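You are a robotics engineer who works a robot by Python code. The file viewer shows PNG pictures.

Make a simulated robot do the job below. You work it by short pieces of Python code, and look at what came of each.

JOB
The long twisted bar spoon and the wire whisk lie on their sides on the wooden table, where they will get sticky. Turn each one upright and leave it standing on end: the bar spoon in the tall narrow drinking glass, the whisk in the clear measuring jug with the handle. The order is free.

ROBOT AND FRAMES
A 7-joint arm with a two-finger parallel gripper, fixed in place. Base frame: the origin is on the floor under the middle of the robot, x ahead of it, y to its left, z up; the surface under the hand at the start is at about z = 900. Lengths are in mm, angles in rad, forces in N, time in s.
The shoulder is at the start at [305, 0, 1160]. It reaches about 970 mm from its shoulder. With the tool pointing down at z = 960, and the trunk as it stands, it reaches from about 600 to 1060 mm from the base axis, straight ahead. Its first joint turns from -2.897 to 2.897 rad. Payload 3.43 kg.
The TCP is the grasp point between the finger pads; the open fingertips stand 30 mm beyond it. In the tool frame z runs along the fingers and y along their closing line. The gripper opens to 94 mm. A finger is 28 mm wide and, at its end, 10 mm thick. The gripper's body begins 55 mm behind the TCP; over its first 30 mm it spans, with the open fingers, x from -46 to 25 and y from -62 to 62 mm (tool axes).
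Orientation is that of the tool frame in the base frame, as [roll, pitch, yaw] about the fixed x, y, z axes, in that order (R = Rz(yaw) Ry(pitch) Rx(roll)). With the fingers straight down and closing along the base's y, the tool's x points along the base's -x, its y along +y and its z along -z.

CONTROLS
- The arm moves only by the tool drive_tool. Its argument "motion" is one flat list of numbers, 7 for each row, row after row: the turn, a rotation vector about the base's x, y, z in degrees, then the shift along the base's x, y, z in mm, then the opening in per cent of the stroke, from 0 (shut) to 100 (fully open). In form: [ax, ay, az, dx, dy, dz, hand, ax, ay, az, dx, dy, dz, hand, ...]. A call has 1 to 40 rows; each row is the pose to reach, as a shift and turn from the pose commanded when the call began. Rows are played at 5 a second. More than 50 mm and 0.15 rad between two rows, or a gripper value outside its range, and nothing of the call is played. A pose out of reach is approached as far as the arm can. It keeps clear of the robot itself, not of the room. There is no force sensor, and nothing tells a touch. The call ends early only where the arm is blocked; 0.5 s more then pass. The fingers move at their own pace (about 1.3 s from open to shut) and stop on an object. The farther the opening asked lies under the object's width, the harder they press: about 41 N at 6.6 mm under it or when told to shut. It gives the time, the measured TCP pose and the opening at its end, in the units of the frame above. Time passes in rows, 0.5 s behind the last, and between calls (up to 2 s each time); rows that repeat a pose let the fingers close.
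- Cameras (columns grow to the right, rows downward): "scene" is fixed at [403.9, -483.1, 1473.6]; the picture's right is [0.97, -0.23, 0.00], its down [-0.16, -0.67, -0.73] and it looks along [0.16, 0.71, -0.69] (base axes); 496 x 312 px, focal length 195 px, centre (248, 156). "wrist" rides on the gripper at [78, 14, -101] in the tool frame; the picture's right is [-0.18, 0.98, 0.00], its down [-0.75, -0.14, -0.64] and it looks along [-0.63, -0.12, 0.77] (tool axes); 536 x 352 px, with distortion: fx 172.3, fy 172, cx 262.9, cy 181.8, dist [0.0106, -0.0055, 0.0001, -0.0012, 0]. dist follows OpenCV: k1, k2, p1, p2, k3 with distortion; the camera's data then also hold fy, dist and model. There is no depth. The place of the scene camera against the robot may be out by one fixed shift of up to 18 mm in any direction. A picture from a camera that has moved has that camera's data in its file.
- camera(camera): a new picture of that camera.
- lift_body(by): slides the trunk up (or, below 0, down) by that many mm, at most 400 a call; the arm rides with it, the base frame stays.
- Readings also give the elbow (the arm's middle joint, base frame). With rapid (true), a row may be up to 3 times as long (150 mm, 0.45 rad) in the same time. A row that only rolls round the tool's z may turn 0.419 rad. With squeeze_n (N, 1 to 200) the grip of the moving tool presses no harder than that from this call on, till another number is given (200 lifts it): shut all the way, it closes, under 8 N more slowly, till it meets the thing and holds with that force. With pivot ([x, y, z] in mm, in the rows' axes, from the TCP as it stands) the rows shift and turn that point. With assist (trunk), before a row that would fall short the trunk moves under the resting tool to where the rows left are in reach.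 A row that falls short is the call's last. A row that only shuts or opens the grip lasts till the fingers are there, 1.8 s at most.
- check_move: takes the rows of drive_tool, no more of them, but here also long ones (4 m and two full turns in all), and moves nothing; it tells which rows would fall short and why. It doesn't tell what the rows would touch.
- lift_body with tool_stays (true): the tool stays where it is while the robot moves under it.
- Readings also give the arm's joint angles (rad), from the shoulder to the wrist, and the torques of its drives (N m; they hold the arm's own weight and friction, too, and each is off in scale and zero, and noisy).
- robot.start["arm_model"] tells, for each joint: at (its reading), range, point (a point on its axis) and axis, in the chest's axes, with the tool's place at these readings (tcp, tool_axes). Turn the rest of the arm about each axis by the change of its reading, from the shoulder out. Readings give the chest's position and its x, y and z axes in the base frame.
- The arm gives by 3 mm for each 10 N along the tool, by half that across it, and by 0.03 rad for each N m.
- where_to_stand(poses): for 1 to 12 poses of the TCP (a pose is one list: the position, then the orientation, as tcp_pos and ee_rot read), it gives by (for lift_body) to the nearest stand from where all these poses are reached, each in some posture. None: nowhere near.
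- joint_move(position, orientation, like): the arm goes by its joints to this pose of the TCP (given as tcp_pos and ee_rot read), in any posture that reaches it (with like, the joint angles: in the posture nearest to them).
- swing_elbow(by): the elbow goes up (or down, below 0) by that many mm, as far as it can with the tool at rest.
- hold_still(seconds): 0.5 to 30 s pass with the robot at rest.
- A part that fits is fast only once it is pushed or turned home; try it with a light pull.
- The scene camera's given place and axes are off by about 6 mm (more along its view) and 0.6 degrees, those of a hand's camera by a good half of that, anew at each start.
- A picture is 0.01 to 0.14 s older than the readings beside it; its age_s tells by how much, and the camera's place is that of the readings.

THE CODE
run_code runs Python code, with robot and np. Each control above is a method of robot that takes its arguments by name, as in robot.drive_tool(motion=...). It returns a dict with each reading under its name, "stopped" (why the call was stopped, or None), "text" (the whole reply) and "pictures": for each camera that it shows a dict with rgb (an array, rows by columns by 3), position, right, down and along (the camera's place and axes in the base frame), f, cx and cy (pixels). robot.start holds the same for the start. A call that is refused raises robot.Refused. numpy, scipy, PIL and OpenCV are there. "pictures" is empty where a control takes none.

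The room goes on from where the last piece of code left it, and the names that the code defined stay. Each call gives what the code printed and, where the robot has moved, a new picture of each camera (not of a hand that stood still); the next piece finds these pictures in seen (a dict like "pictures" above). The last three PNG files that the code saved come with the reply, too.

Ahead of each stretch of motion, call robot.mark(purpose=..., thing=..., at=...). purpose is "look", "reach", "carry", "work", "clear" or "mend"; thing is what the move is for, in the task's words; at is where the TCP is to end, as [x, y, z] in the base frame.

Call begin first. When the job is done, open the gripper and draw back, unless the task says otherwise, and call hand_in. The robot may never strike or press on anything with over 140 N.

Request:
begin()

```text
The code runs in /workdir/runs/start0.
time: 0.0
tcp_pos: [670.1, 190.7, 1237.5]
ee_rot: [-3.141, -0.001, -3.142]
finger_gap: 94.2
joint angles: [0.421, 1.81, -0.979, 1.929, -1.1, 2.011, -1.454]
joint torques: [2.67, 17.72, 3.95, -4.89, 0.06, -0.29, -0.17]
elbow: [670.7, -129.3, 1276.2]
trunk travel left (down, up): [-275.0, 215.0]
chest position: [306.2, 0.8, 1157.9]
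chest axes: [[1.0, -0.0002, -0.0016], [0.0002, 1.0, -0.0002], [0.0016, 0.0002, 1.0]]
at 0 s; pictures: scene, wrist
```

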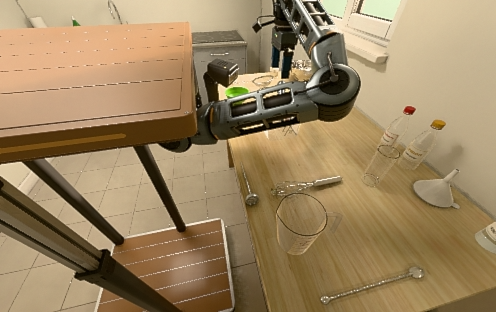

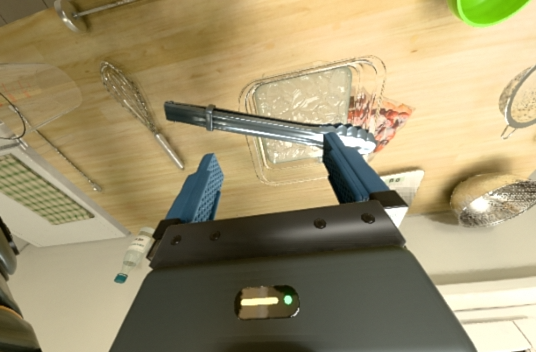

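```python
from PIL import Image
import cv2, json
print(robot.start.keys())
for k,v in robot.start.items():
    if k not in('pictures',): print(k, v)
for c,p in robot.start['pictures'].items():
    print(c,{k:v for k,v in p.items() if k!='rgb'})
def up(rgb,name,box=None,s=3):
    im=Image.fromarray(np.asarray(rgb).astype(np.uint8))
    if box: im=im.crop(box)
    im=im.resize((im.width*s,im.height*s),Image.BICUBIC); im.save(name)
P0=robot.start['pictures']
up(P0['scene']['rgb'],'s.png',s=3)
up(P0['wrist']['rgb'],'w.png',s=3)
up(P0['scene']['rgb'],'s2.png',box=(220,90,496,312),s=5)
```

```text
dict_keys(['stopped', 'text', 'time', 'tcp_pos', 'ee_rot', 'finger_gap', 'joint angles', 'joint torques', 'elbow', 'trunk travel left (down, up)', 'chest position', 'chest axes', 'pictures', 'arm_model'])
stopped None
text time: 0.0
tcp_pos: [670.1, 190.7, 1237.5]
ee_rot: [-3.141, -0.001, -3.142]
finger_gap: 94.2
joint angles: [0.421, 1.81, -0.979, 1.929, -1.1, 2.011, -1.454]
joint torques: [2.67, 17.72, 3.95, -4.89, 0.06, -0.29, -0.17]
elbow: [670.7, -129.3, 1276.2]
trunk travel left (down, up): [-275.0, 215.0]
chest position: [306.2, 0.8, 1157.9]
chest axes: [[1.0, -0.0002, -0.0016], [0.0002, 1.0, -0.0002], [0.0016, 0.0002, 1.0]]
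time 0.0
tcp_pos [670.1, 190.7, 1237.5]
ee_rot [-3.141, -0.001, -3.142]
finger_gap 94.2
joint angles [0.421, 1.81, -0.979, 1.929, -1.1, 2.011, -1.454]
joint torques [2.67, 17.72, 3.95, -4.89, 0.06, -0.29, -0.17]
elbow [670.7, -129.3, 1276.2]
trunk travel left (down, up) [-275.0, 215.0]
chest position [306.2, 0.8, 1157.9]
chest axes [[1.0, -0.0002, -0.0016], [0.0002, 1.0, -0.0002], [0.0016, 0.0002, 1.0]]
arm_model {'at': [0.42062, 1.80991, -0.97826, 1.92859, -1.09903, 2.00975, -1.45334], 'range': [[-2.86234, 2.86234], [-1.46608, 2.16421], [-2.56563, 2.56563], [0.03491, 2.56563], [-2.86234, 2.86234], [-2.00713, 2.00713], [-3.00197, 3.00197]], 'point': [[-2.0, -0.2, 101.3], [-1.8, -0.2, 1.3], [105.3, -48.1, 30.1], [363.7, -128.3, 118.5], [386.9, -29.0, 183.2], [360.8, 189.3, 286.5], [361.0, 189.3, 216.5]], 'axis': [[0.0016, 0.0002, -1.0], [-0.4083, -0.9129, -0.0008], [0.8865, -0.3967, 0.2382], [-0.4086, -0.4297, 0.8052], [-0.1072, 0.8987, 0.4252], [-0.9931, -0.1174, -0.0022], [0.0022, 0.0005, -1.0]], 'slides': [False, False, False, False, False, False, False], 'tcp': [361.3, 189.4, 81.5], 'tool_axes': [[-1.0, -0.0001, -0.0022], [-0.0001, 1.0, 0.0005], [0.0022, 0.0005, -1.0]]}
scene {'position': array([ 403.9, -483.1, 1473.6]), 'right': array([ 0.9742, -0.2258,  0.    ]), 'down': array([-0.1551, -0.6694, -0.7265]), 'along': array([ 0.164 ,  0.7077, -0.6872]), 'f': 195.0, 'cx': 248.0, 'cy': 156.0, 'age_s': 0.023}
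wrist {'position': array([ 592.6,  204.9, 1338.7]), 'right': array([0.1837, 0.983 , 0.0012]), 'down': array([ 0.7548, -0.1418,  0.6403]), 'along': array([ 0.6297, -0.1167, -0.768 ]), 'f': 172.3, 'cx': 262.9, 'cy': 181.8, 'fy': 172.0, 'dist': array([ 0.0106, -0.0055,  0.0001, -0.0012,  0.    ]), 'model': 'radial', 'age_s': 0.025}
at 0 s; pictures: s.png, w.png, s2.png
```

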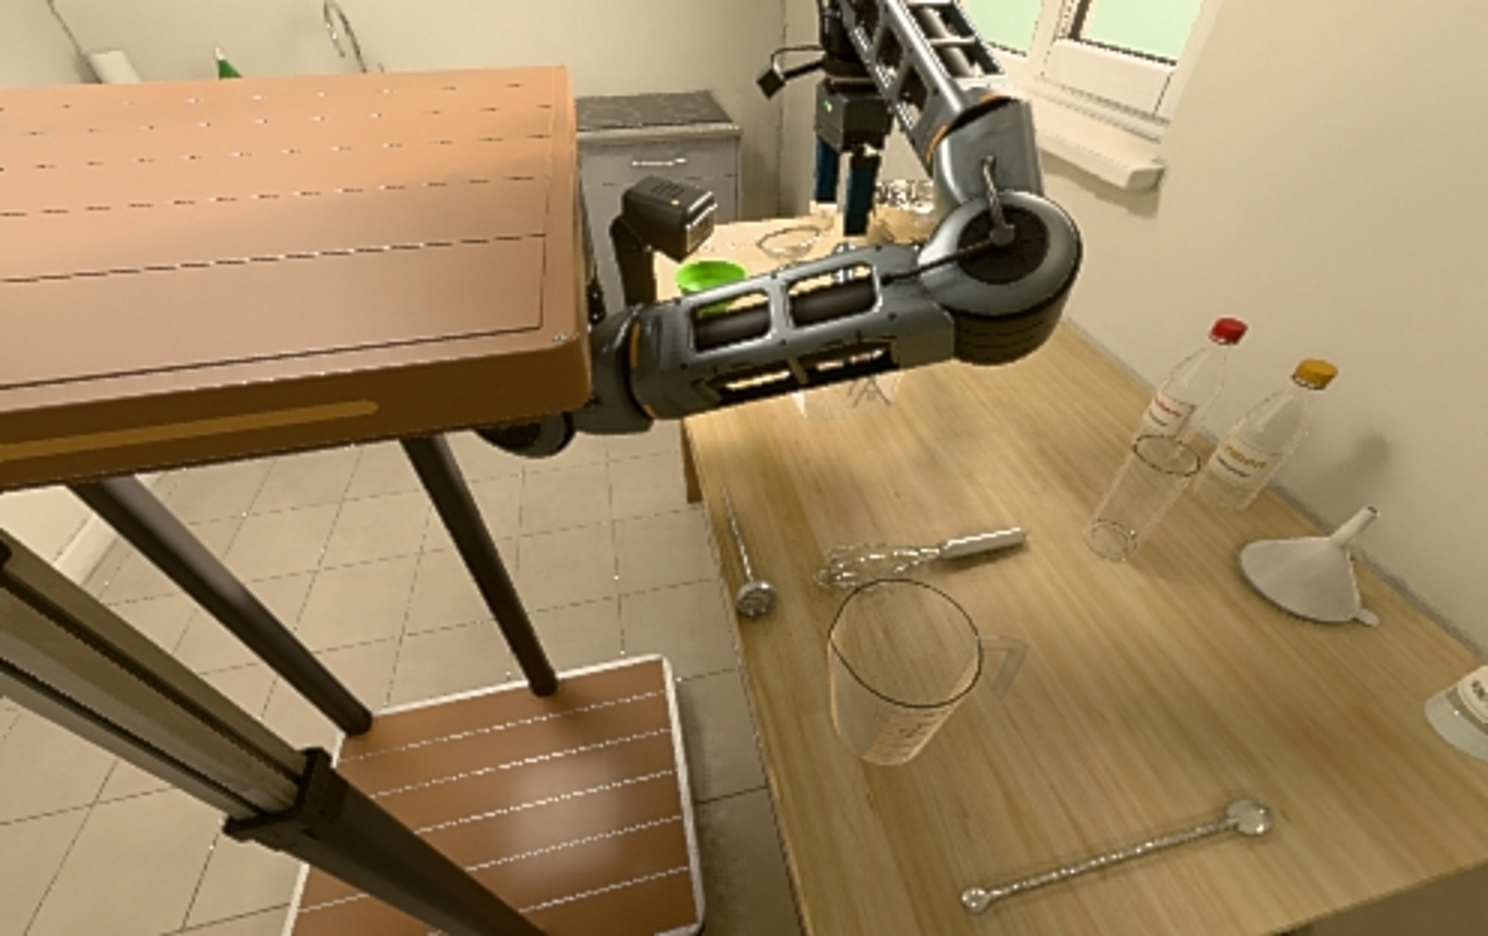

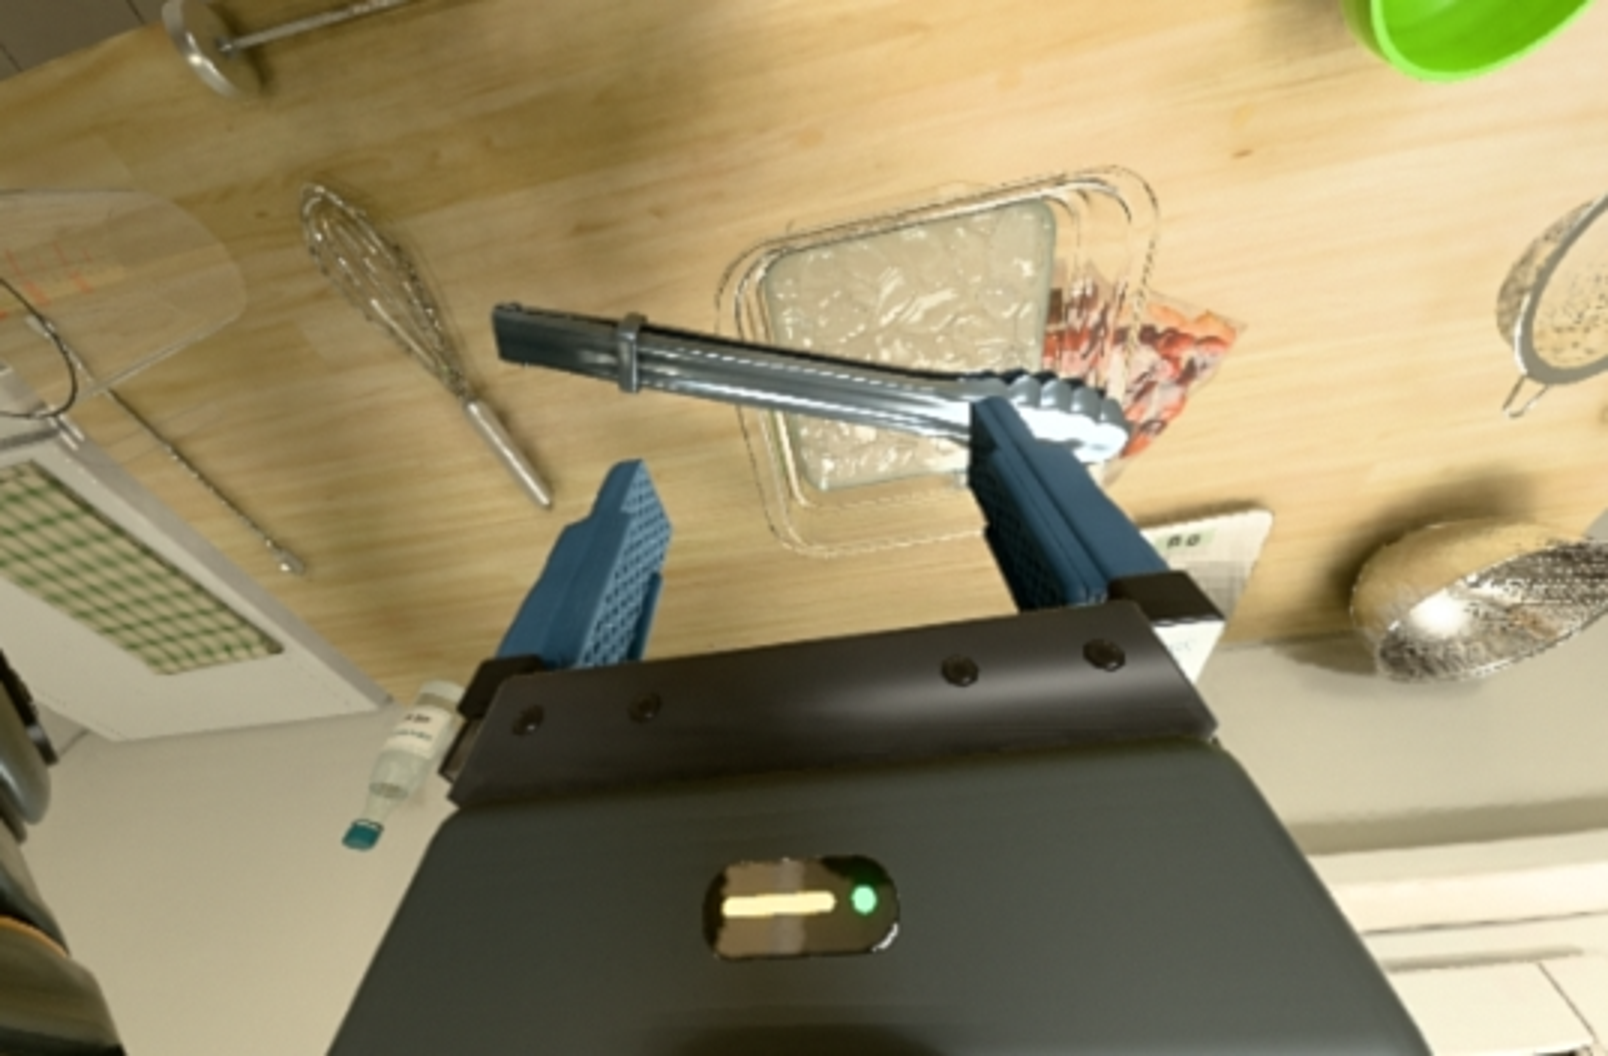

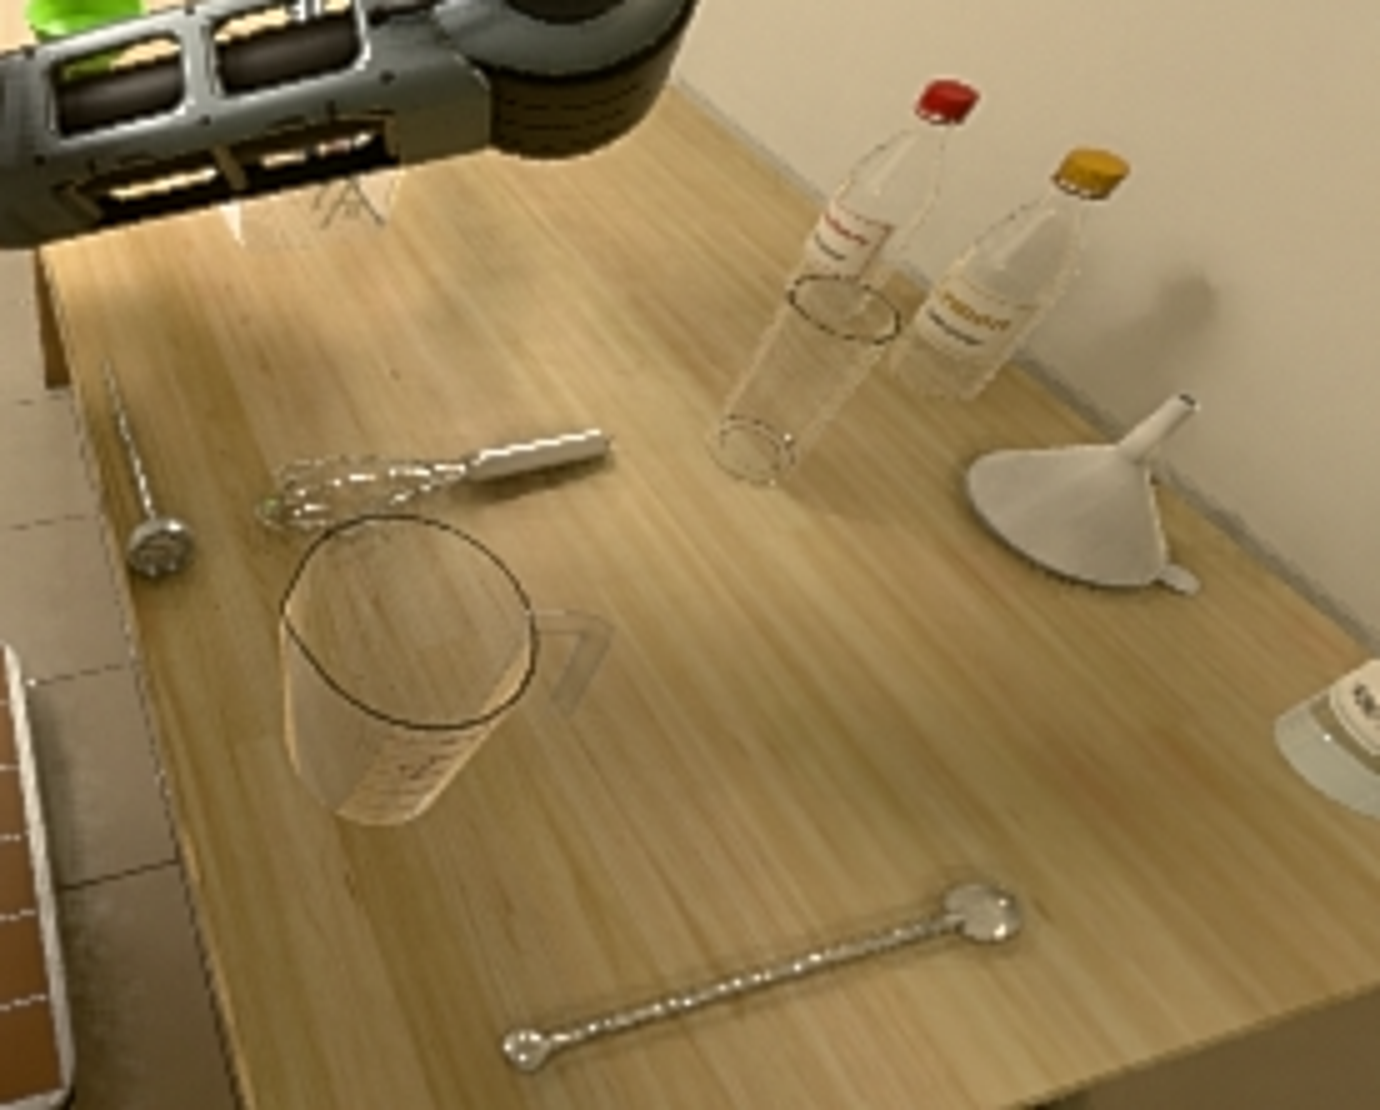

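```python
from scipy.spatial.transform import Rotation as Rot
np.set_printoptions(precision=1,suppress=True,linewidth=150)
def ray(p,u,v):
    f=p['f']; fy=p.get('fy',f)
    if 'dist' in p:
        K=np.array([[f,0,p['cx']],[0,fy,p['cy']],[0,0,1.]])
        x,y=cv2.undistortPoints(np.array([[[u,v]]],float),K,np.array(p['dist'],float))[0,0]
    else: x,y=(u-p['cx'])/f,(v-p['cy'])/fy
    d=np.array(p['right'])*x+np.array(p['down'])*y+np.array(p['along'])
    return np.array(p['position'],float),d/np.linalg.norm(d)
def onz(p,u,v,z):
    o,d=ray(p,u,v); return o+d*(z-o[2])/d[2]
def proj(p,X):
    X=np.atleast_2d(np.array(X,float))-np.array(p['position'])
    c=np.stack([X@np.array(p['right']),X@np.array(p['down']),X@np.array(p['along'])],1)
    f=p['f']; fy=p.get('fy',f)
    K=np.array([[f,0,p['cx']],[0,fy,p['cy']],[0,0,1.]])
    uv,_=cv2.projectPoints(c,np.zeros(3),np.zeros(3),K,np.array(p.get('dist',np.zeros(5)),float))
    return uv[:,0,:]
def tri(rays):
    A=np.zeros((3,3));b=np.zeros(3)
    for o,d in rays:
        M=np.eye(3)-np.outer(d,d);A+=M;b+=M@o
    X=np.linalg.solve(A,b)
    return X,[float(np.linalg.norm(np.cross(X-o,d))) for o,d in rays]
S=P0['scene'];W=P0['wrist']
def s5(x,y): return (220+(x+.5)/5-.5,90+(y+.5)/5-.5)
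def w3(x,y): return ((x+.5)/3-.5,(y+.5)/3-.5)
for n,a,b in [('whisk handle end',s5(608,442),w3(546,503)),('whisk handle start',s5(473,466),w3(473,402)),('whisk tip',s5(257,510),w3(308,187)),('spoon bowl',s5(982,912),w3(287,562)),('spoon knob',s5(526,1047),w3(38,322)),('disc',s5(160,547),w3(205,45))]:
    print(n,tri([ray(S,*a),ray(W,*b)]),onz(S,*a,905),onz(W,*b,905))
print('glass base',onz(S,*s5(756,450),905))
print('jug base',onz(S,*s5(380,780),900))
for z in (1020,1040,1060,1080):
    print(z,onz(S,*s5(845,310),z),onz(S,*s5(410,622),z))
for n,a in [('red',s5(830,290)),('yel',s5(940,370)),('funnel',s5(1070,520)),('bottle',s5(1340,760)),('tbl',s5(240,1105)),('tbl',s5(40,260)),('tbl',s5(1375,990)),('tbl',s5(1050,1105)),('wall',s5(1375,650)),('wall',s5(680,90))]:
    print(n,onz(S,*a,900))
up(S['rgb'],'a.png',box=(260,160,360,265),s=10)
up(S['rgb'],'b.png',box=(350,95,460,200),s=10)
up(S['rgb'],'c.png',box=(310,250,440,312),s=10)
```

```text
whisk handle end (array([851.1, -96.4, 904.6]), [4.4160150496583235, 4.416015049658608]) [856.4 -95.5 905. ] [845.8 -93.9 905. ]
whisk handle start (array([ 735.2, -100.4,  914. ]), [4.5820107350095425, 4.5820107350097485]) [745.9 -93.7 905. ] [ 733.5 -104.6  905. ]
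whisk tip (array([ 571.2, -110.2,  926.6]), [0.11920950098281019, 0.11920950098281488]) [577.7 -95.5 905. ] [ 570.2 -126.8  905. ]
spoon bowl (array([ 872.4, -423.9,  897.6]), [0.26376864491368257, 0.26376864491378177]) [ 866.7 -424.7  905. ] [ 867.4 -413.2  905. ]
spoon knob (array([ 608.1, -422.3,  895.9]), [1.2634768729980745, 1.2634768729979526]) [ 606.2 -423.5  905. ] [ 606.6 -408.7  905. ]
disc (array([ 499.6, -121.2,  922.1]), [0.4752296815919352, 0.4752296815918407]) [ 503.1 -110.1  905. ] [ 495.3 -134.4  905. ]
glass base [ 960.5 -127.7  905. ]
jug base [ 589.6 -289.3  900. ]
1020 [ 992.1 -104.4 1020. ] [ 597.6 -258.9 1020. ]
1040 [ 966.2 -121.1 1040. ] [ 589.  -268.8 1040. ]
1060 [ 940.3 -137.8 1060. ] [ 580.5 -278.6 1060. ]
1080 [ 914.3 -154.5 1080. ] [ 571.9 -288.5 1080. ]
red [1154.3   21.7  900. ]
yel [1169.7  -84.8  900. ]
funnel [1139.8 -230.9  900. ]
bottle [1141.  -405.3  900. ]
tbl [ 467. -413.  900.]
tbl [470.5 223.8 900. ]
tbl [1032.9 -497.5  900. ]
tbl [ 834.5 -498.2  900. ]
wall [1239.  -356.6  900. ]
wall [1241.4  364.8  900. ]
at 0 s; pictures: a.png, b.png, c.png
```

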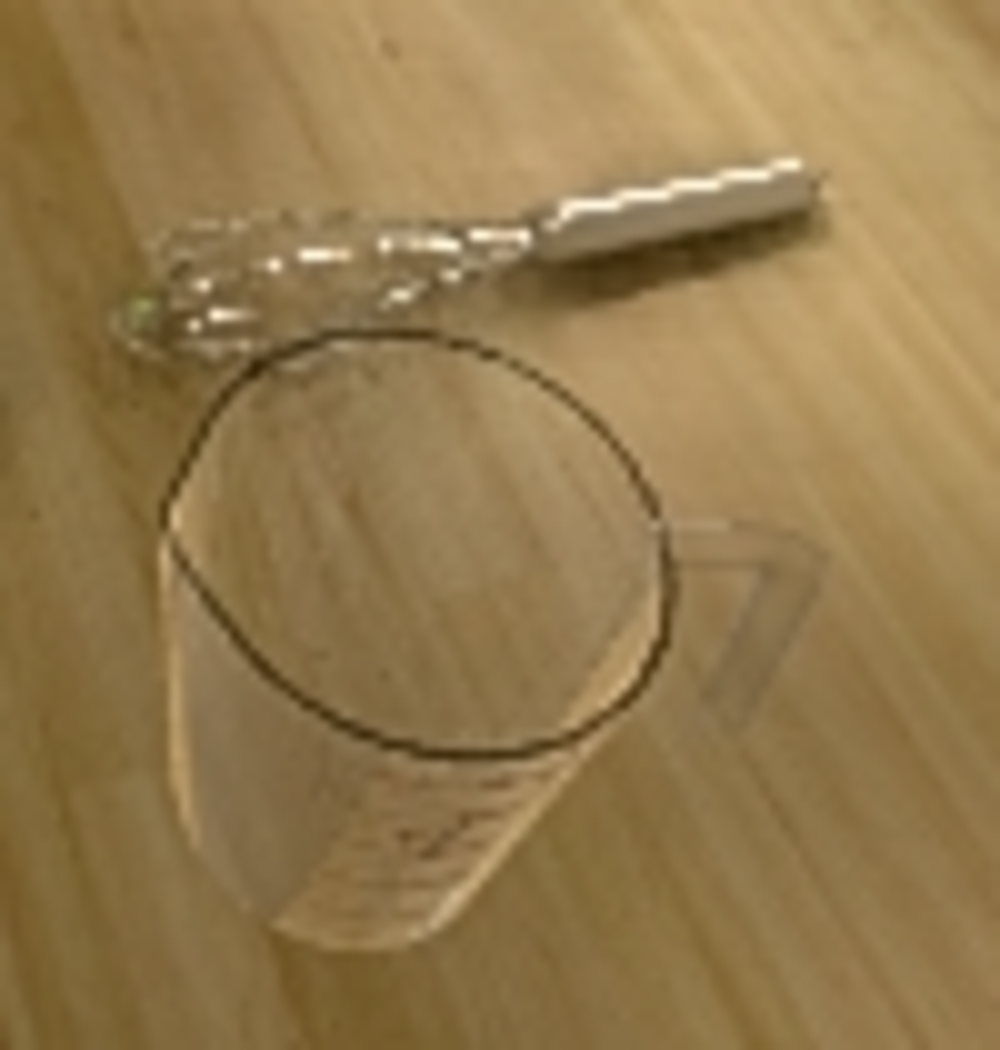

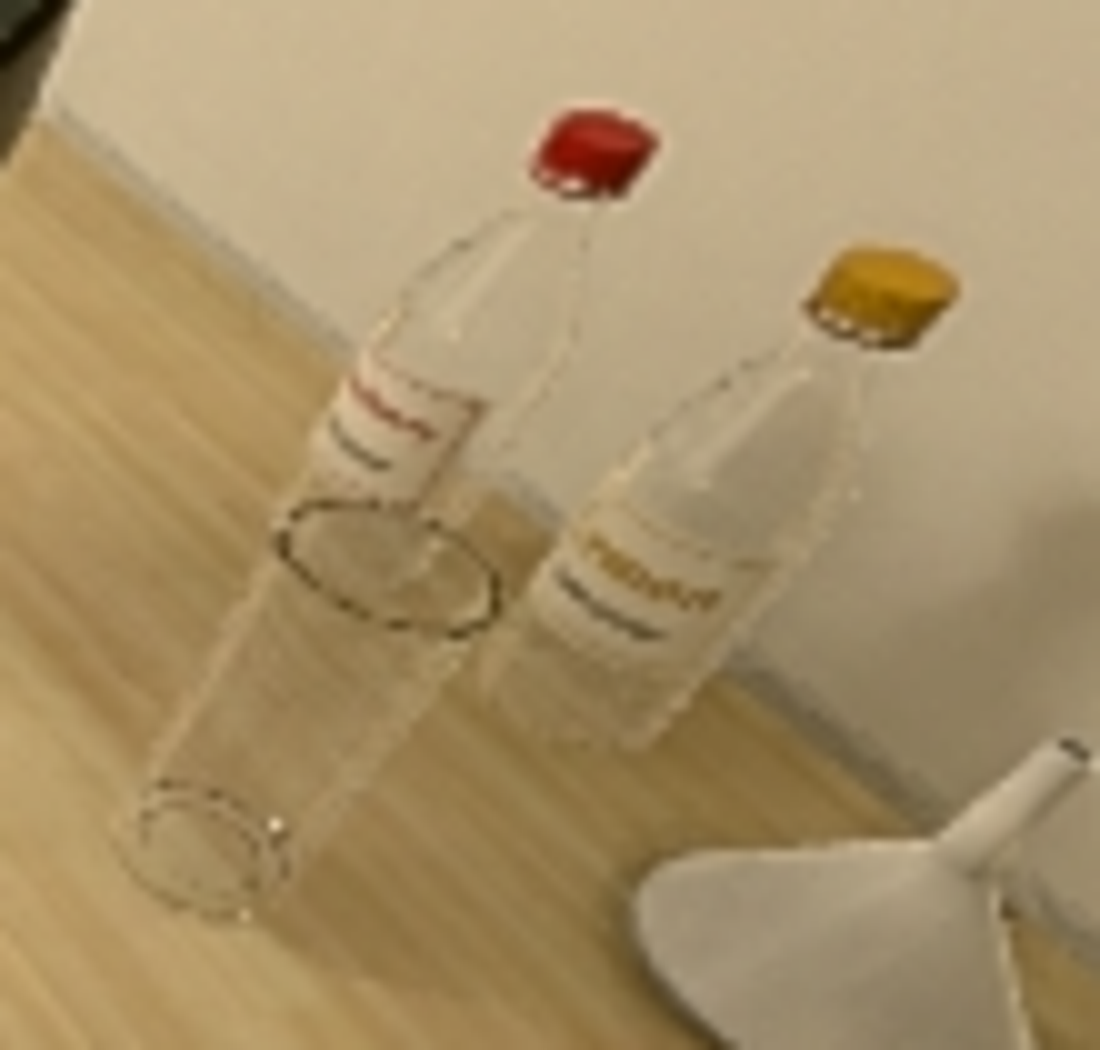

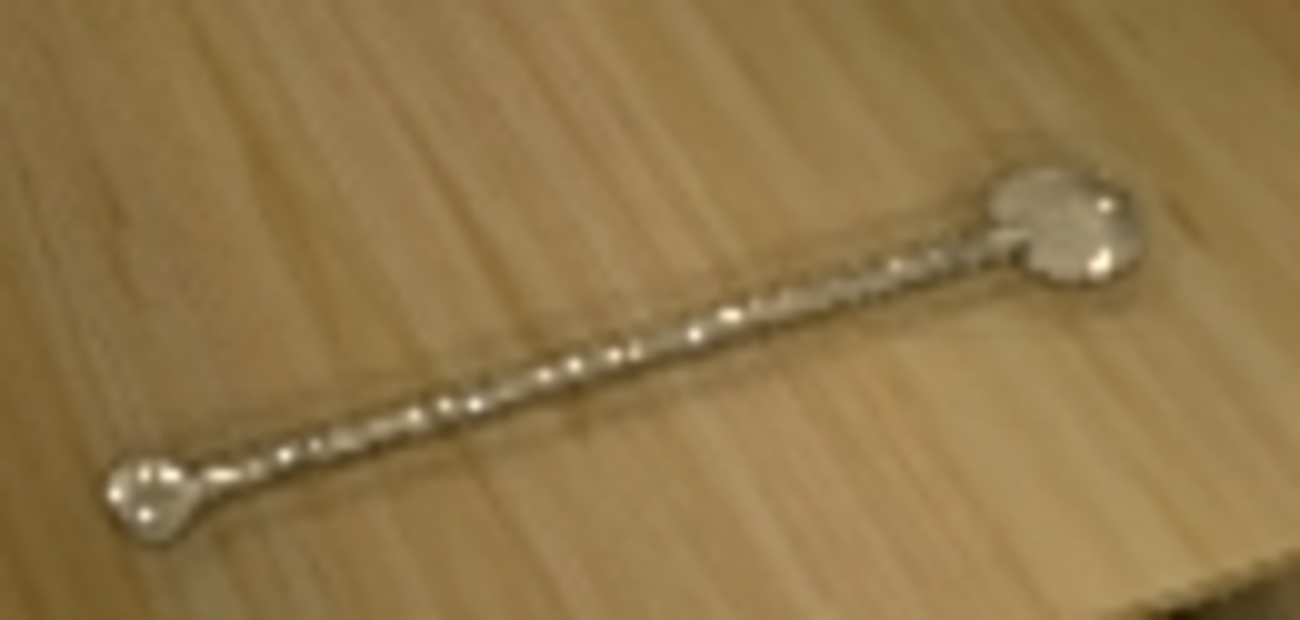

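```python
from scipy.optimize import least_squares
AM=robot.start['arm_model']
q0=np.array(AM['at']);PT=np.array(AM['point']);AX=np.array(AM['axis']);AX/=np.linalg.norm(AX,axis=1)[:,None];RG=np.array(AM['range'])
T0=np.array(AM['tcp']);RT0=np.array(AM['tool_axes']).T
CH=np.array(robot.start['chest position'])
def fk(q,lift=0):
    R=np.eye(3);t=np.zeros(3);pts=[];axs=[]
    for i in range(7):
        p=R@PT[i]+t;a=R@AX[i];pts.append(p);axs.append(a)
        Ri=Rot.from_rotvec(a*(q[i]-q0[i])).as_matrix()
        R=Ri@R;t=Ri@(t-p)+p
    o=CH+[2,1,lift-1.5]
    return R@T0+t+o,R@RT0,np.array(pts)+o,np.array(axs)
print(fk(q0)[:3])
def mkR(z,x):
    z=np.array(z,float);z/=np.linalg.norm(z);x=np.array(x,float);x-=z*(x@z);x/=np.linalg.norm(x)
    return np.stack([x,np.cross(z,x),z],1)
def ik(p,R,qi,lift=0,w=0.3):
    def f(q):
        pp,RR,_,_=fk(q,lift)
        return np.r_[(pp-p),300*Rot.from_matrix(RR@R.T).as_rotvec(),w*(q-qi)]
    r=least_squares(f,np.clip(qi,RG[:,0]+.02,RG[:,1]-.02),bounds=(RG[:,0],RG[:,1]))
    return r.x,np.linalg.norm(r.fun[:6])
def rpy(R): return Rot.from_matrix(R).as_euler('xyz')
# chest corners, seen from the scene camera
for z in (1260,1300,1340):
    print(z,[onz(S,u/3,v/3,z) for u,v in [(567,68),(587,335),(588,405),(680,215)]])
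print(robot.check_move(motion=[0,0,0,0,-613,-50,50, 0,0,0,10,-613,-305,40])['text'])
```

```text
(array([ 669.5,  191.2, 1237.9]), array([[-1., -0.,  0.],
       [-0.,  1.,  0.],
       [-0.,  0., -1.]]), array([[ 306.2,    1.6, 1257.7],
       [ 306.4,    1.6, 1157.7],
       [ 413.5,  -46.3, 1186.5],
       [ 671.9, -126.5, 1274.9],
       [ 695.1,  -27.2, 1339.6],
       [ 669. ,  191.1, 1442.9],
       [ 669.2,  191.1, 1372.9]]))
1260 [array([ 376.2,  900.6, 1260. ]), array([ 378.5, -106.5, 1260. ]), array([ 376.2, -188.5, 1260. ]), array([ 475.2,  102.1, 1260. ])]
1300 [array([ 381.4,  641.5, 1300. ]), array([ 383.2, -177. , 1300. ]), array([ 381.4, -243.6, 1300. ]), array([ 461.8,   -7.5, 1300. ])]
1340 [array([ 386.6,  382.4, 1340. ]), array([ 388. , -247.5, 1340. ]), array([ 386.5, -298.8, 1340. ]), array([ 448.5, -117.1, 1340. ])]
would fall short: row 1, 2 (row 1: joint 6, 7 at its end (1 is at the shoulder); short by 30.0 mm and 0.0 rad; another posture of the arm reaches the last pose; with assist the robot looks for a place from which the rows are in reach)
at 0 s; pictures: scene, wrist
```

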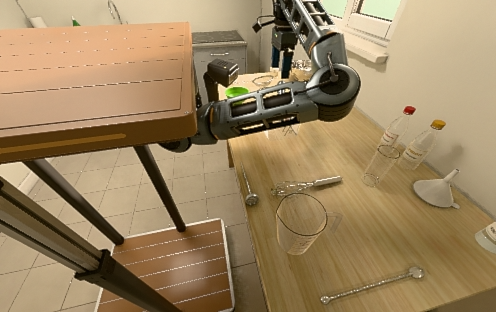

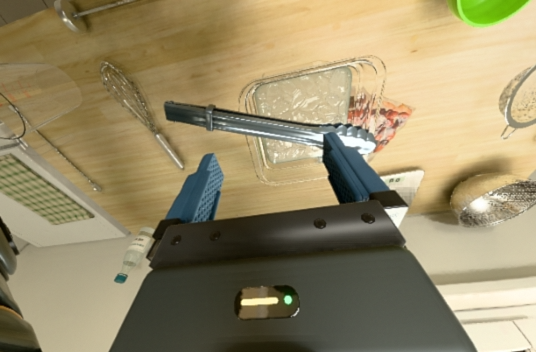

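```python
np.set_printoptions(precision=2,suppress=True,linewidth=170)
rng=np.random.default_rng(0)
def sols(p,R,lift=0,n=60):
    out=[]
    for i in range(n):
        qi=rng.uniform(RG[:,0],RG[:,1]); qi[1]=rng.uniform(0.3,2.1)
        q,e=ik(np.array(p,float),R,qi,lift,w=0.02)
        if e<0.5:
            m=np.min(np.minimum(q-RG[:,0],RG[:,1]-q)); el=fk(q,lift)[2][3]
            out.append((np.degrees(0),q,m,el))
    out.sort(key=lambda o:(o[3][1]))
    return out
def show(name,p,R,lift=0,n=30):
    print(name,lift)
    last=None
    for _,q,m,el in sols(p,R,lift,n):
        if el[2]<1000: continue
        if last is not None and np.linalg.norm(q-last)<0.35: continue
        last=q
        print('  ',q,'m %.2f'%m,el.round())
import time;t=time.time()
show('A x=-X',[680,-423,932],mkR([0,0,-1],[-1,0,0]))
show('B x=+Z',[940,-125,1135],mkR([1,0,0],[0,0,1]))
show('C x=+X',[790,-98,935],mkR([0,0,-1],[1,0,0]))
print(time.time()-t)
```

```text
A x=-X 0
   [-1.6  -1.13  2.    1.68  1.14 -2.01 -0.06] m 0.00 [ 352. -369. 1001.]
   [ 1.34  2.16 -2.41  1.68 -0.85  0.83  2.92] m 0.00 [ 412. -333. 1359.]
   [0.18 1.96 2.06 1.68 1.19 1.08 1.48] m 0.21 [ 674.  -99. 1293.]
   [0.16 1.13 1.14 1.68 2.01 2.01 1.5 ] m 0.00 [ 668.  -91. 1001.]
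   [ 0.15  1.13  1.14  1.68 -1.14 -2.01 -1.64] m 0.00 [ 668.  -91. 1001.]
   [0.12 1.84 1.92 1.68 1.32 1.21 1.43] m 0.32 [ 690.  -83. 1254.]
   [ 0.08  1.37  1.41  1.68 -1.38 -1.74 -1.73] m 0.26 [ 698.  -68. 1082.]
   [0.08 1.65 1.7  1.68 1.51 1.43 1.39] m 0.52 [ 704.  -68. 1184.]
   [0.07 1.41 1.46 1.68 1.72 1.7  1.4 ] m 0.31 [ 701.  -67. 1097.]
B x=+Z 0
   [ 1.25  1.43 -1.54  2.1  -0.01 -0.85 -1.71] m 0.47 [ 469. -365. 1103.]
   [ 1.23  1.72 -1.74  2.1  -0.14 -0.87 -1.28] m 0.44 [ 476. -362. 1212.]
   [ 1.24  1.33 -1.47  2.1   0.03 -0.85 -1.85] m 0.47 [ 470. -357. 1066.]
   [ 1.07  2.13 -2.11  2.1   2.86  0.98  2.45] m 0.00 [ 504. -292. 1354.]
   [-0.47  2.16  2.15  2.1  -0.17 -1.38  0.81] m 0.00 [ 629.  129. 1366.]
   [-0.68  1.42  1.53  2.1   0.09 -1.42  1.68] m 0.47 [ 642.  220. 1100.]
C x=+X 0
   [ 1.1   1.57 -1.62  1.94 -1.58  1.52  0.85] m 0.48 [ 524. -339. 1158.]
   [ 1.1   1.5  -1.56  1.94  1.51 -1.61 -2.3 ] m 0.40 [ 523. -339. 1130.]
   [ 1.09  1.66 -1.69  1.94 -1.53  1.43  0.85] m 0.51 [ 526. -337. 1188.]
   [-2.06 -1.29  1.75  1.94  1.37 -1.84 -2.33] m 0.17 [ 524. -323. 1053.]
   [ 1.05  1.85 -1.86  1.94  1.74 -1.21 -2.32] m 0.31 [ 532. -318. 1259.]
   [-2.09 -1.17  1.86  1.94  1.28 -1.97 -2.37] m 0.03 [ 526. -305. 1011.]
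   [ 1.04  1.14 -1.25  1.94  1.25 -2.01 -2.38] m 0.00 [ 527. -299. 1000.]
   [ 1.04  1.14 -1.25  1.94 -1.89  2.01  0.76] m 0.00 [ 527. -299. 1000.]
   [ 0.99  2.   -2.    1.94 -1.28  1.04  0.78] m 0.17 [ 540. -292. 1310.]
   [-0.47  2.16  2.21  1.94  1.1   0.84 -1.08] m 0.00 [ 629.  132. 1364.]
   [-0.63  1.14  1.25  1.94 -1.25 -2.01  1.97] m 0.00 [ 628.  191. 1000.]
   [-0.69  1.4   1.48  1.94  1.7   1.71 -1.24] m 0.29 [ 638.  224. 1094.]
   [ 2.45 -1.47 -1.61  1.94 -1.49 -1.64  1.89] m 0.00 [ 640.  228. 1118.]
   [-0.69  1.61  1.65  1.94  1.56  1.48 -1.25] m 0.53 [ 642.  228. 1172.]
   [-0.69  1.58  1.63  1.94 -1.56 -1.51  1.89] m 0.49 [ 641.  229. 1161.]
107.20902013778687
at 0 s; pictures: none, as the robot has not moved
```

```python
from scipy.interpolate import PchipInterpolator, CubicSpline
from scipy.spatial.transform import RotationSpline, Slerp
def Rz(d): return Rot.from_euler('z',d,degrees=True).as_matrix()
def Rv(ax,d): ax=np.array(ax,float); return Rot.from_rotvec(ax/np.linalg.norm(ax)*np.radians(d)).as_matrix()
CMD={'p':np.array(robot.start['tcp_pos'],float),'R':Rot.from_euler('xyz',robot.start['ee_rot']).as_matrix(),'g':100.}
# camera mount in the tool frame
Rs=CMD['R']
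CAMP=Rs.T@(W['position']-CMD['p']);CAMR=Rs.T@np.stack([W['right'],W['down'],W['along']],1)
print(CAMP,CAMR.T)
def wcam(p,R):
    M=R@CAMR
    return dict(position=p+R@CAMP,right=M[:,0],down=M[:,1],along=M[:,2],f=W['f'],fy=W['fy'],cx=W['cx'],cy=W['cy'],dist=W['dist'])
def circ(c,r,n=40):
    a=np.linspace(0,2*np.pi,n);return np.array(c,float)+np.stack([r*np.cos(a),r*np.sin(a),0*a],1)
def line(a,b,n=20): return np.linspace(np.array(a,float),np.array(b,float),n)
OBJ=[circ([962,-125,1045],30),circ([962,-125,900],28),circ([589,-275,1045],57),circ([589,-275,900],45),line([571,-105,926],[853,-96,910]),line([600,-423,905],[885,-424,905])]
def draw(img,cam,objs,s=1,col=(255,0,0),r=1):
    for o in objs:
        z=(o-cam['position'])@cam['along']
        o=o[z>20]
        if len(o)==0: continue
        for u,v in proj(cam,o):
            if abs(u)<2000 and abs(v)<2000: cv2.circle(img,(int(round((u+.5)*s-.5)),int(round((v+.5)*s-.5))),r,col,-1)
    return img
R0=mkR([0,0,-1],[-1,0,0])
ims=[]
for p,yaw in [((730,40,1195),-35),((750,-30,1180),-50),((755,-100,1165),-70),((745,-200,1150),-100),((715,-330,1115),-140),((680,-423,1010),-180)]:
    im=(np.array(W['rgb'])*0.5).astype(np.uint8).copy()
    ims.append(draw(im,wcam(np.array(p,float),Rz(yaw)@R0),OBJ,col=(255,255,0)))
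Image.fromarray(np.vstack([np.hstack(ims[:3]),np.hstack(ims[3:])])).save('a.png')
```

```text
[  77.61   14.11 -101.13] [[-0.18  0.98 -0.  ]
 [-0.75 -0.14 -0.64]
 [-0.63 -0.12  0.77]]
at 0 s; pictures: a.png
```

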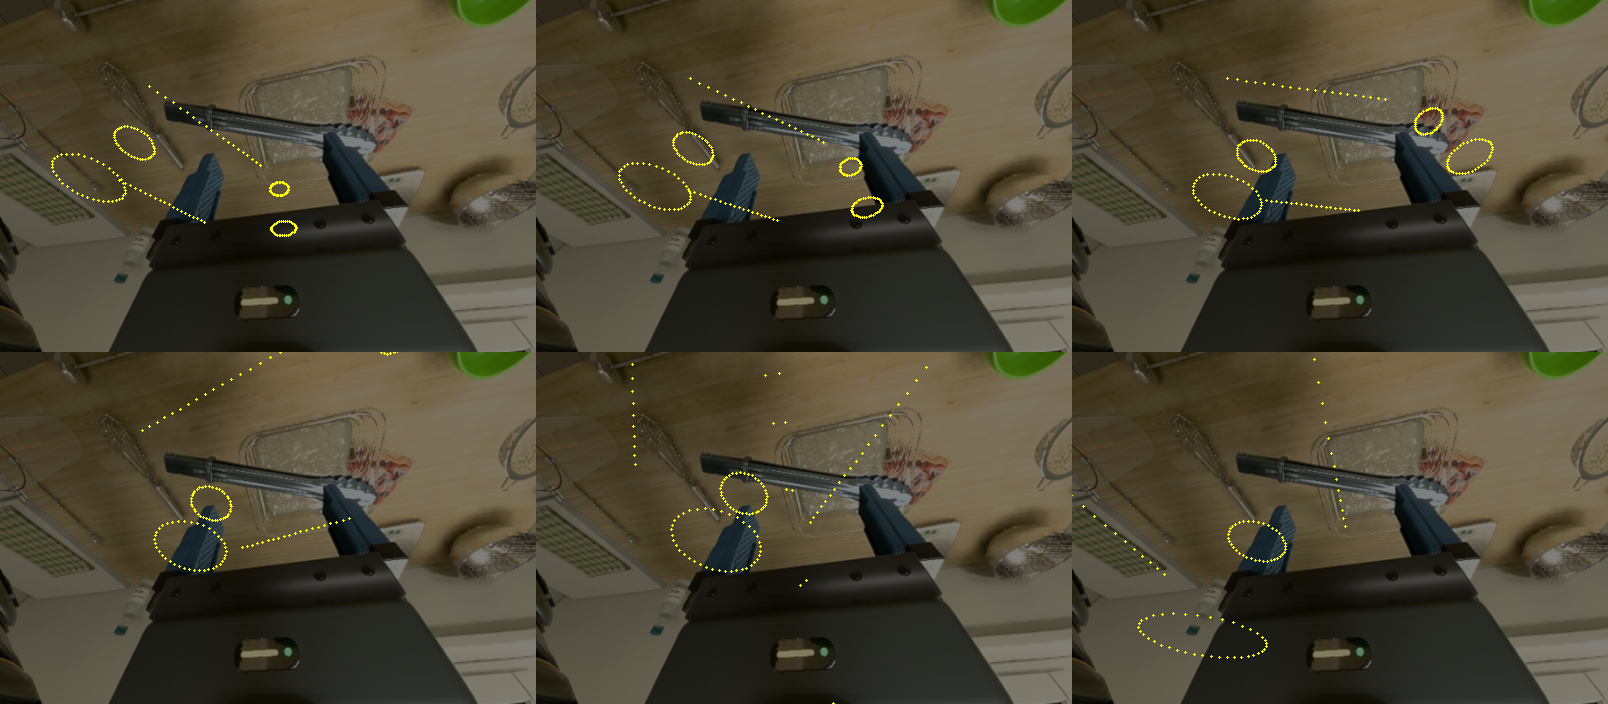

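```python
def dense(keys,start=None,n=600):
    st=start or (CMD['p'],CMD['R'],CMD['g'])
    K=[st]+list(keys)
    P=np.array([k[0] for k in K],float);Rr=Rot.from_matrix(np.array([k[1] for k in K]));G=np.array([k[2] for k in K],float)
    d=[max(np.linalg.norm(P[i+1]-P[i])/45,(Rr[i+1]*Rr[i].inv()).magnitude()/0.14,1e-3) for i in range(len(K)-1)]
    s=np.r_[0,np.cumsum(d)];t=np.linspace(0,s[-1],n)
    pp=PchipInterpolator(s,P)(t)
    if len(K)>2:
        # blend of two slerps for a smooth turn: smooth the quaternions
        Q=Rr.as_quat()
        for i in range(1,len(Q)):
            if Q[i]@Q[i-1]<0: Q[i]*=-1
        rr=Rot.from_quat(PchipInterpolator(s,Q)(t))
    else: rr=Slerp(s,Rr)(t)
    return pp,rr,np.interp(t,s,G)
def plan(keys,v=45,w=0.14,start=None,ease=(1.5,2.0),vend=None):
    pp,rr,gg=dense(keys,start)
    dl=np.linalg.norm(np.diff(pp,axis=0),axis=1);da=(rr[1:]*rr[:-1].inv()).magnitude()
    c=np.r_[0,np.cumsum(np.maximum(np.maximum(dl/v,da/w),1e-9))]
    L=c[-1];N=max(1,int(np.ceil(L+(ease[0]+ease[1])/2)))
    tt=np.linspace(0,N,N*50+1)
    sp=np.minimum(1,np.minimum((tt+1e-3)/max(ease[0],1e-3),(N-tt+1e-3)/max(ease[1],1e-3)))
    u=np.r_[0,np.cumsum((sp[1:]+sp[:-1])/2)];u=u/u[-1]*L
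    idx=np.interp(u[50::50],c,np.arange(len(c)))
    ar=np.arange(len(c))
    P=np.stack([np.interp(idx,ar,pp[:,k]) for k in range(3)],1);Rr=Slerp(ar,rr)(np.clip(idx,0,len(c)-1));G=np.interp(idx,ar,gg)
    return [(P[i],Rr[i].as_matrix(),G[i]) for i in range(N)]
def rows(poses):
    m=[]
    for p,R,g in poses:
        m+=list(Rot.from_matrix(R@CMD['R'].T).as_rotvec(degrees=True))+list(np.array(p,float)-CMD['p'])+[float(np.clip(g,0,100))]
    return [float(x) for x in m]
LOG=[]
def go(poses,**kw):
    r=robot.drive_tool(motion=rows(poses),**kw)
    print(r['text'])
    pm=np.array(r['tcp_pos']);Rm=Rot.from_euler('xyz',r['ee_rot']).as_matrix()
    p,R,g=poses[-1]
    print('err',pm-p,Rot.from_matrix(Rm@R.T).as_rotvec(degrees=True),'stopped',r['stopped'],'rows',len(poses))
    CMD.update(p=np.array(p,float),R=R,g=g)
    LOG.append(r);return r
def chk(poses): print(robot.check_move(motion=rows(poses))['text'])
A=lambda *a:np.array(a,float)
RA=mkR([0,0,-1],[1,0,0])
def Rh(psi,lean=0,camup=False):
    z=A(np.cos(np.radians(psi)),np.sin(np.radians(psi)),0)
    R=mkR(z,[0,0,1 if camup else -1])
    return Rv(np.cross([0,0,1],z),lean)@R
K1=[(A(735,50,1205),Rz(-33)@R0,100),(A(755,-100,1165),Rz(-70)@R0,100)]
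K2=[(A(745,-220,1145),Rz(-105)@R0,80),(A(715,-340,1105),Rz(-140)@R0,65),(A(680,-423,1000),RA,45),(A(680,-423,932),RA,45)]
def mid(Ra,Rb,t): return Slerp([0,1],Rot.from_matrix(np.array([Ra,Rb])))(t).as_matrix()
RB=Rh(80)
K3=[(A(690,-423,1030),RA,0),(A(790,-380,1200),mid(RA,RB,.45),0),(A(957,-150,1295),RB,0),(A(957,-150,1135),RB,0),(A(965,-120,1125),Rh(80,13),0)]
K4=[(A(945,-215,1140),Rh(80,13),60),(A(830,-170,1110),mid(RB,RA,.6),60),(A(775,-98,1010),RA,60),(A(775,-98,935),RA,60)]
chk(K1);chk(K1+K2);chk(K1+K2+K3);chk(K1+K2+K3+K4)
```

```text
every row is in reach
every row is in reach
would fall short: row 8, 9, 10, 11 (row 8: joint 7 at its end (1 is at the shoulder); short by 90.0 mm and 2.478 rad; another posture of the arm reaches the last pose; with assist the robot looks for a place from which the rows are in reach)
would fall short: row 8, 9, 10, 11, 12, 13, 14 (row 8: joint 7 at its end (1 is at the shoulder); short by 90.0 mm and 2.478 rad; another posture of the arm reaches the last pose; with assist the robot looks for a place from which the rows are in reach)
at 0 s; pictures: scene, wrist
```

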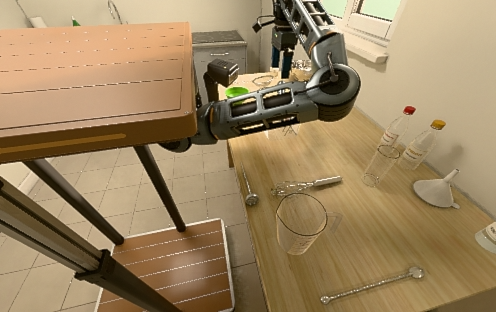

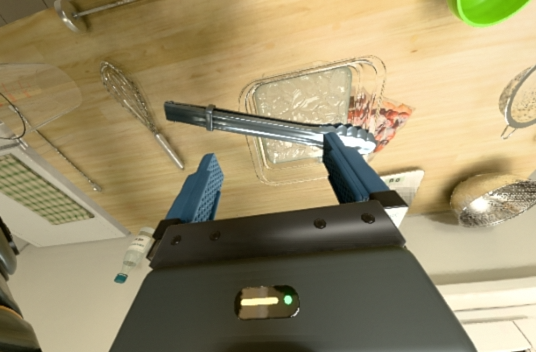

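```python
def rows(poses):
    m=[];prev=np.zeros(3)
    for p,R,g in poses:
        rv=Rot.from_matrix(R@CMD['R'].T).as_rotvec(degrees=True);n=np.linalg.norm(rv)
        if n>1e-6:
            alt=rv/n*(n-360)
            if np.linalg.norm(alt-prev)<np.linalg.norm(rv-prev): rv=alt
        prev=rv
        m+=list(rv)+list(np.array(p,float)-CMD['p'])+[float(np.clip(g,0,100))]
    return [float(x) for x in m]
RD=Rh(75,0,True)
K5=[(A(770,-98,1030),RA,0),(A(690,-150,1220),mid(RA,RD,.55),0),(A(589,-275,1290),RD,0),(A(589,-275,1130),RD,0),(A(603,-222,1100),Rh(75,20,True),0),(A(580,-310,1140),Rh(75,20,True),100)]
print(np.array(rows(K1+K2+K3+K4+K5)).reshape(-1,7).round())
chk(K1+K2+K3);chk(K1+K2+K3+K4);chk(K1+K2+K3+K4+K5)
```

```text
[[   0.   -0.  -33.   65. -141.  -32.  100.]
 [  -0.   -0.  -70.   85. -291.  -72.  100.]
 [  -0.   -0. -105.   75. -411.  -92.   80.]
 [  -0.   -0. -140.   45. -531. -132.   65.]
 [  -0.   -0. -180.   10. -614. -238.   45.]
 [  -0.   -0. -180.   10. -614. -306.   45.]
 [  -0.   -0. -180.   20. -614. -208.    0.]
 [ -54.   64. -196.  120. -571.  -38.    0.]
 [-133.  158. -133.  287. -341.   58.    0.]
 [-133.  158. -133.  287. -341. -102.    0.]
 [-127.  151. -159.  295. -311. -112.    0.]
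 [-127.  151. -159.  275. -406.  -98.   60.]
 [ -47.   56. -197.  160. -361. -128.   60.]
 [  -0.   -0. -180.  105. -289. -228.   60.]
 [  -0.   -0. -180.  105. -289. -302.   60.]
 [  -0.   -0. -180.  100. -289. -208.    0.]
 [  54.   41. -133.   20. -341.  -18.    0.]
 [  80.   61.  -80.  -81. -466.   52.    0.]
 [  80.   61.  -80.  -81. -466. -108.    0.]
 [  63.   48.  -90.  -67. -413. -138.    0.]
 [  63.   48.  -90.  -90. -501.  -98.  100.]]
would fall short: row 8, 9, 10, 11 (row 8: joint 6 at its end (1 is at the shoulder); short by 49.0 mm and 0.349 rad; another posture of the arm reaches the last pose; with assist the robot looks for a place from which the rows are in reach)
would fall short: row 8, 9, 10, 11, 12, 13 (row 8: joint 6 at its end (1 is at the shoulder); short by 49.0 mm and 0.349 rad; another posture of the arm reaches the last pose; with assist the robot looks for a place from which the rows are in reach)
would fall short: row 8, 9, 10, 11, 12, 13 (row 8: joint 6 at its end (1 is at the shoulder); short by 49.0 mm and 0.349 rad; another posture of the arm reaches the last pose; with assist the robot looks for a place from which the rows are in reach)
at 0 s; pictures: scene, wrist
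```

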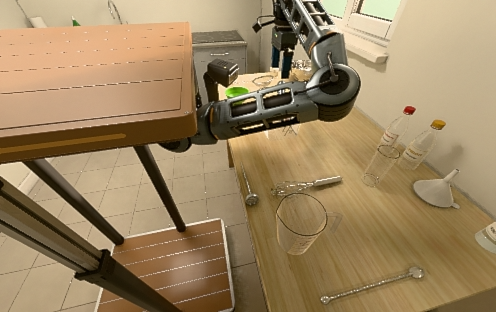

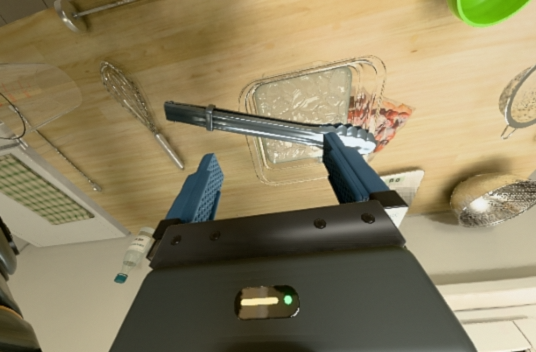

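```python
def rodr(a,t):
    K=np.array([[0,-a[2],a[1]],[a[2],0,-a[0]],[-a[1],a[0],0]]);return np.eye(3)+np.sin(t)*K+(1-np.cos(t))*K@K
def fk(q,lift=0):
    R=np.eye(3);t=np.zeros(3);pts=[];axs=[]
    for i in range(7):
        p=R@PT[i]+t;a=R@AX[i];pts.append(p);axs.append(a)
        Ri=rodr(a,q[i]-q0[i]);R=Ri@R;t=Ri@(t-p)+p
    o=CH+[2,1,lift-1.5]
    return R@T0+t+o,R@RT0,np.array(pts)+o,np.array(axs)
def ikz(p,R,q,lift=0,ez=None):
    q=q.copy()
    for it in range(30):
        pp,RR,pts,ax=fk(q,lift)
        e=np.r_[p-pp,300*cv2.Rodrigues(R@RR.T)[0].ravel()]
        J=np.vstack([np.cross(ax,pp-pts).T,300*ax.T])
        if ez is not None:
            Je=np.cross(ax,pts[3]-pts)[:,2];Je[3:]=0
            J=np.vstack([J,Je]);e=np.r_[e,ez-pts[3][2]]
        if np.linalg.norm(e)<0.05: break
        dq=J.T@np.linalg.solve(J@J.T+25*np.eye(len(e)),e)
        q+=dq*min(1,0.3/np.abs(dq).max())
    return q
def sim(poses,q,lift=0,ez=None,every=3):
    for i,(p,R,g) in enumerate(poses):
        q=ikz(p,R,q,lift,ez);pts=fk(q,lift)[2]
        if i%every==0 or i==len(poses)-1: print(i,p.round(),q,'m %.2f'%np.min(np.minimum(q-RG[:,0],RG[:,1]-q)),'el',pts[3].round(),'wr',pts[5].round())
    return q
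qA=sim(plan(K1+K2),q0)
def tiltroll(psi,a,b,Rg=None):
    Rg=RA if Rg is None else Rg
    z=A(np.cos(np.radians(psi)),np.sin(np.radians(psi)),0)
    return Rv(np.cross(z,[0,0,1]),a)@Rg@Rz(b)
for psi in (60,):
    print(psi, np.round(tiltroll(psi,90,180-psi)-Rh(psi),2).max())
    RB=Rh(psi)
    K3=[(A(690,-423,1020),tiltroll(psi,3,5),0),(A(800,-350,1170),tiltroll(psi+20,45,(180-psi)/2),0),(A(950,-150,1295),RB,0),(A(955,-135,1135),RB,0)]
    qB=sim(plan(K3,start=K2[-1]),qA)
    chk(K1+K2+K3)
```

```text
0 [ 677.  179. 1235.] [ 0.45  1.8  -0.98  1.93 -1.1   2.01 -1.44] m -0.01 el [ 669. -138. 1272.] wr [ 677.  179. 1440.]
3 [ 727.   80. 1212.] [ 0.69  1.75 -1.01  1.92 -1.18  2.02 -1.31] m -0.01 el [ 631. -223. 1249.] wr [ 727.   80. 1417.]
6 [ 748.  -22. 1185.] [ 0.91  1.69 -1.04  1.93 -1.25  2.01 -1.15] m -0.00 el [ 577. -292. 1226.] wr [ 748.  -22. 1390.]
9 [ 755. -116. 1162.] [ 1.09  1.65 -1.08  1.89 -1.32  2.   -0.97] m 0.01 el [ 520. -338. 1209.] wr [ 755. -116. 1367.]
12 [ 748. -197. 1150.] [ 1.24  1.64 -1.11  1.84 -1.37  1.99 -0.76] m 0.02 el [ 470. -366. 1202.] wr [ 748. -197. 1355.]
15 [ 732. -283. 1129.] [ 1.37  1.61 -1.15  1.78 -1.44  1.97 -0.57] m 0.04 el [ 420. -386. 1190.] wr [ 732. -282. 1334.]
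18 [ 709. -356. 1095.] [ 1.49  1.57 -1.2   1.72 -1.52  1.94 -0.35] m 0.07 el [ 377. -397. 1170.] wr [ 709. -356. 1300.]
21 [ 688. -405. 1051.] [ 1.56  1.51 -1.26  1.68 -1.6   1.89 -0.07] m 0.12 el [ 347. -401. 1145.] wr [ 688. -405. 1256.]
24 [ 680. -423.  943.] [ 1.61  1.37 -1.39  1.68 -1.76  1.77  0.03] m 0.23 el [ 328. -396. 1083.] wr [ 680. -423. 1148.]
25 [ 680. -423.  932.] [ 1.62  1.35 -1.4   1.68 -1.77  1.76  0.03] m 0.25 el [ 327. -394. 1077.] wr [ 680. -423. 1137.]
60 0.0
0 [ 681. -423.  947.] [ 1.61  1.37 -1.38  1.68 -1.75  1.78  0.04] m 0.23 el [ 328. -396. 1084.] wr [ 680. -424. 1152.]
3 [ 705. -419. 1061.] [ 1.51  1.5  -1.21  1.52 -1.53  1.91  0.25] m 0.10 el [ 366. -398. 1143.] wr [ 700. -446. 1265.]
6 [ 738. -399. 1109.] [ 1.39  1.54 -1.13  1.29 -1.32  1.98  0.58] m 0.02 el [ 413. -389. 1163.] wr [ 734. -474. 1300.]
9 [ 775. -371. 1145.] [ 1.29  1.55 -1.08  1.11 -1.12  1.98  0.93] m 0.03 el [ 450. -377. 1169.] wr [ 760. -491. 1310.]
12 [ 824. -325. 1194.] [ 1.19  1.56 -1.01  1.   -0.92  1.89  1.31] m 0.12 el [ 486. -360. 1173.] wr [ 791. -485. 1318.]
15 [ 875. -262. 1239.] [ 1.13  1.51 -0.96  1.06 -0.76  1.64  1.71] m 0.37 el [ 508. -349. 1155.] wr [ 818. -445. 1311.]
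18 [ 926. -190. 1279.] [ 1.08  1.44 -0.94  1.23 -0.7   1.24  2.07] m 0.72 el [ 522. -339. 1129.] wr [ 837. -374. 1299.]
21 [ 954. -138. 1223.] [ 1.07  1.31 -1.01  1.39 -0.75  0.98  2.15] m 0.85 el [ 525. -328. 1073.] wr [ 852. -316. 1223.]
24 [ 955. -135. 1135.] [ 1.09  1.17 -1.06  1.41 -0.79  0.99  2.04] m 0.96 el [ 513. -317. 1017.] wr [ 853. -313. 1135.]
every row is in reach
at 0 s; pictures: scene, wrist
```

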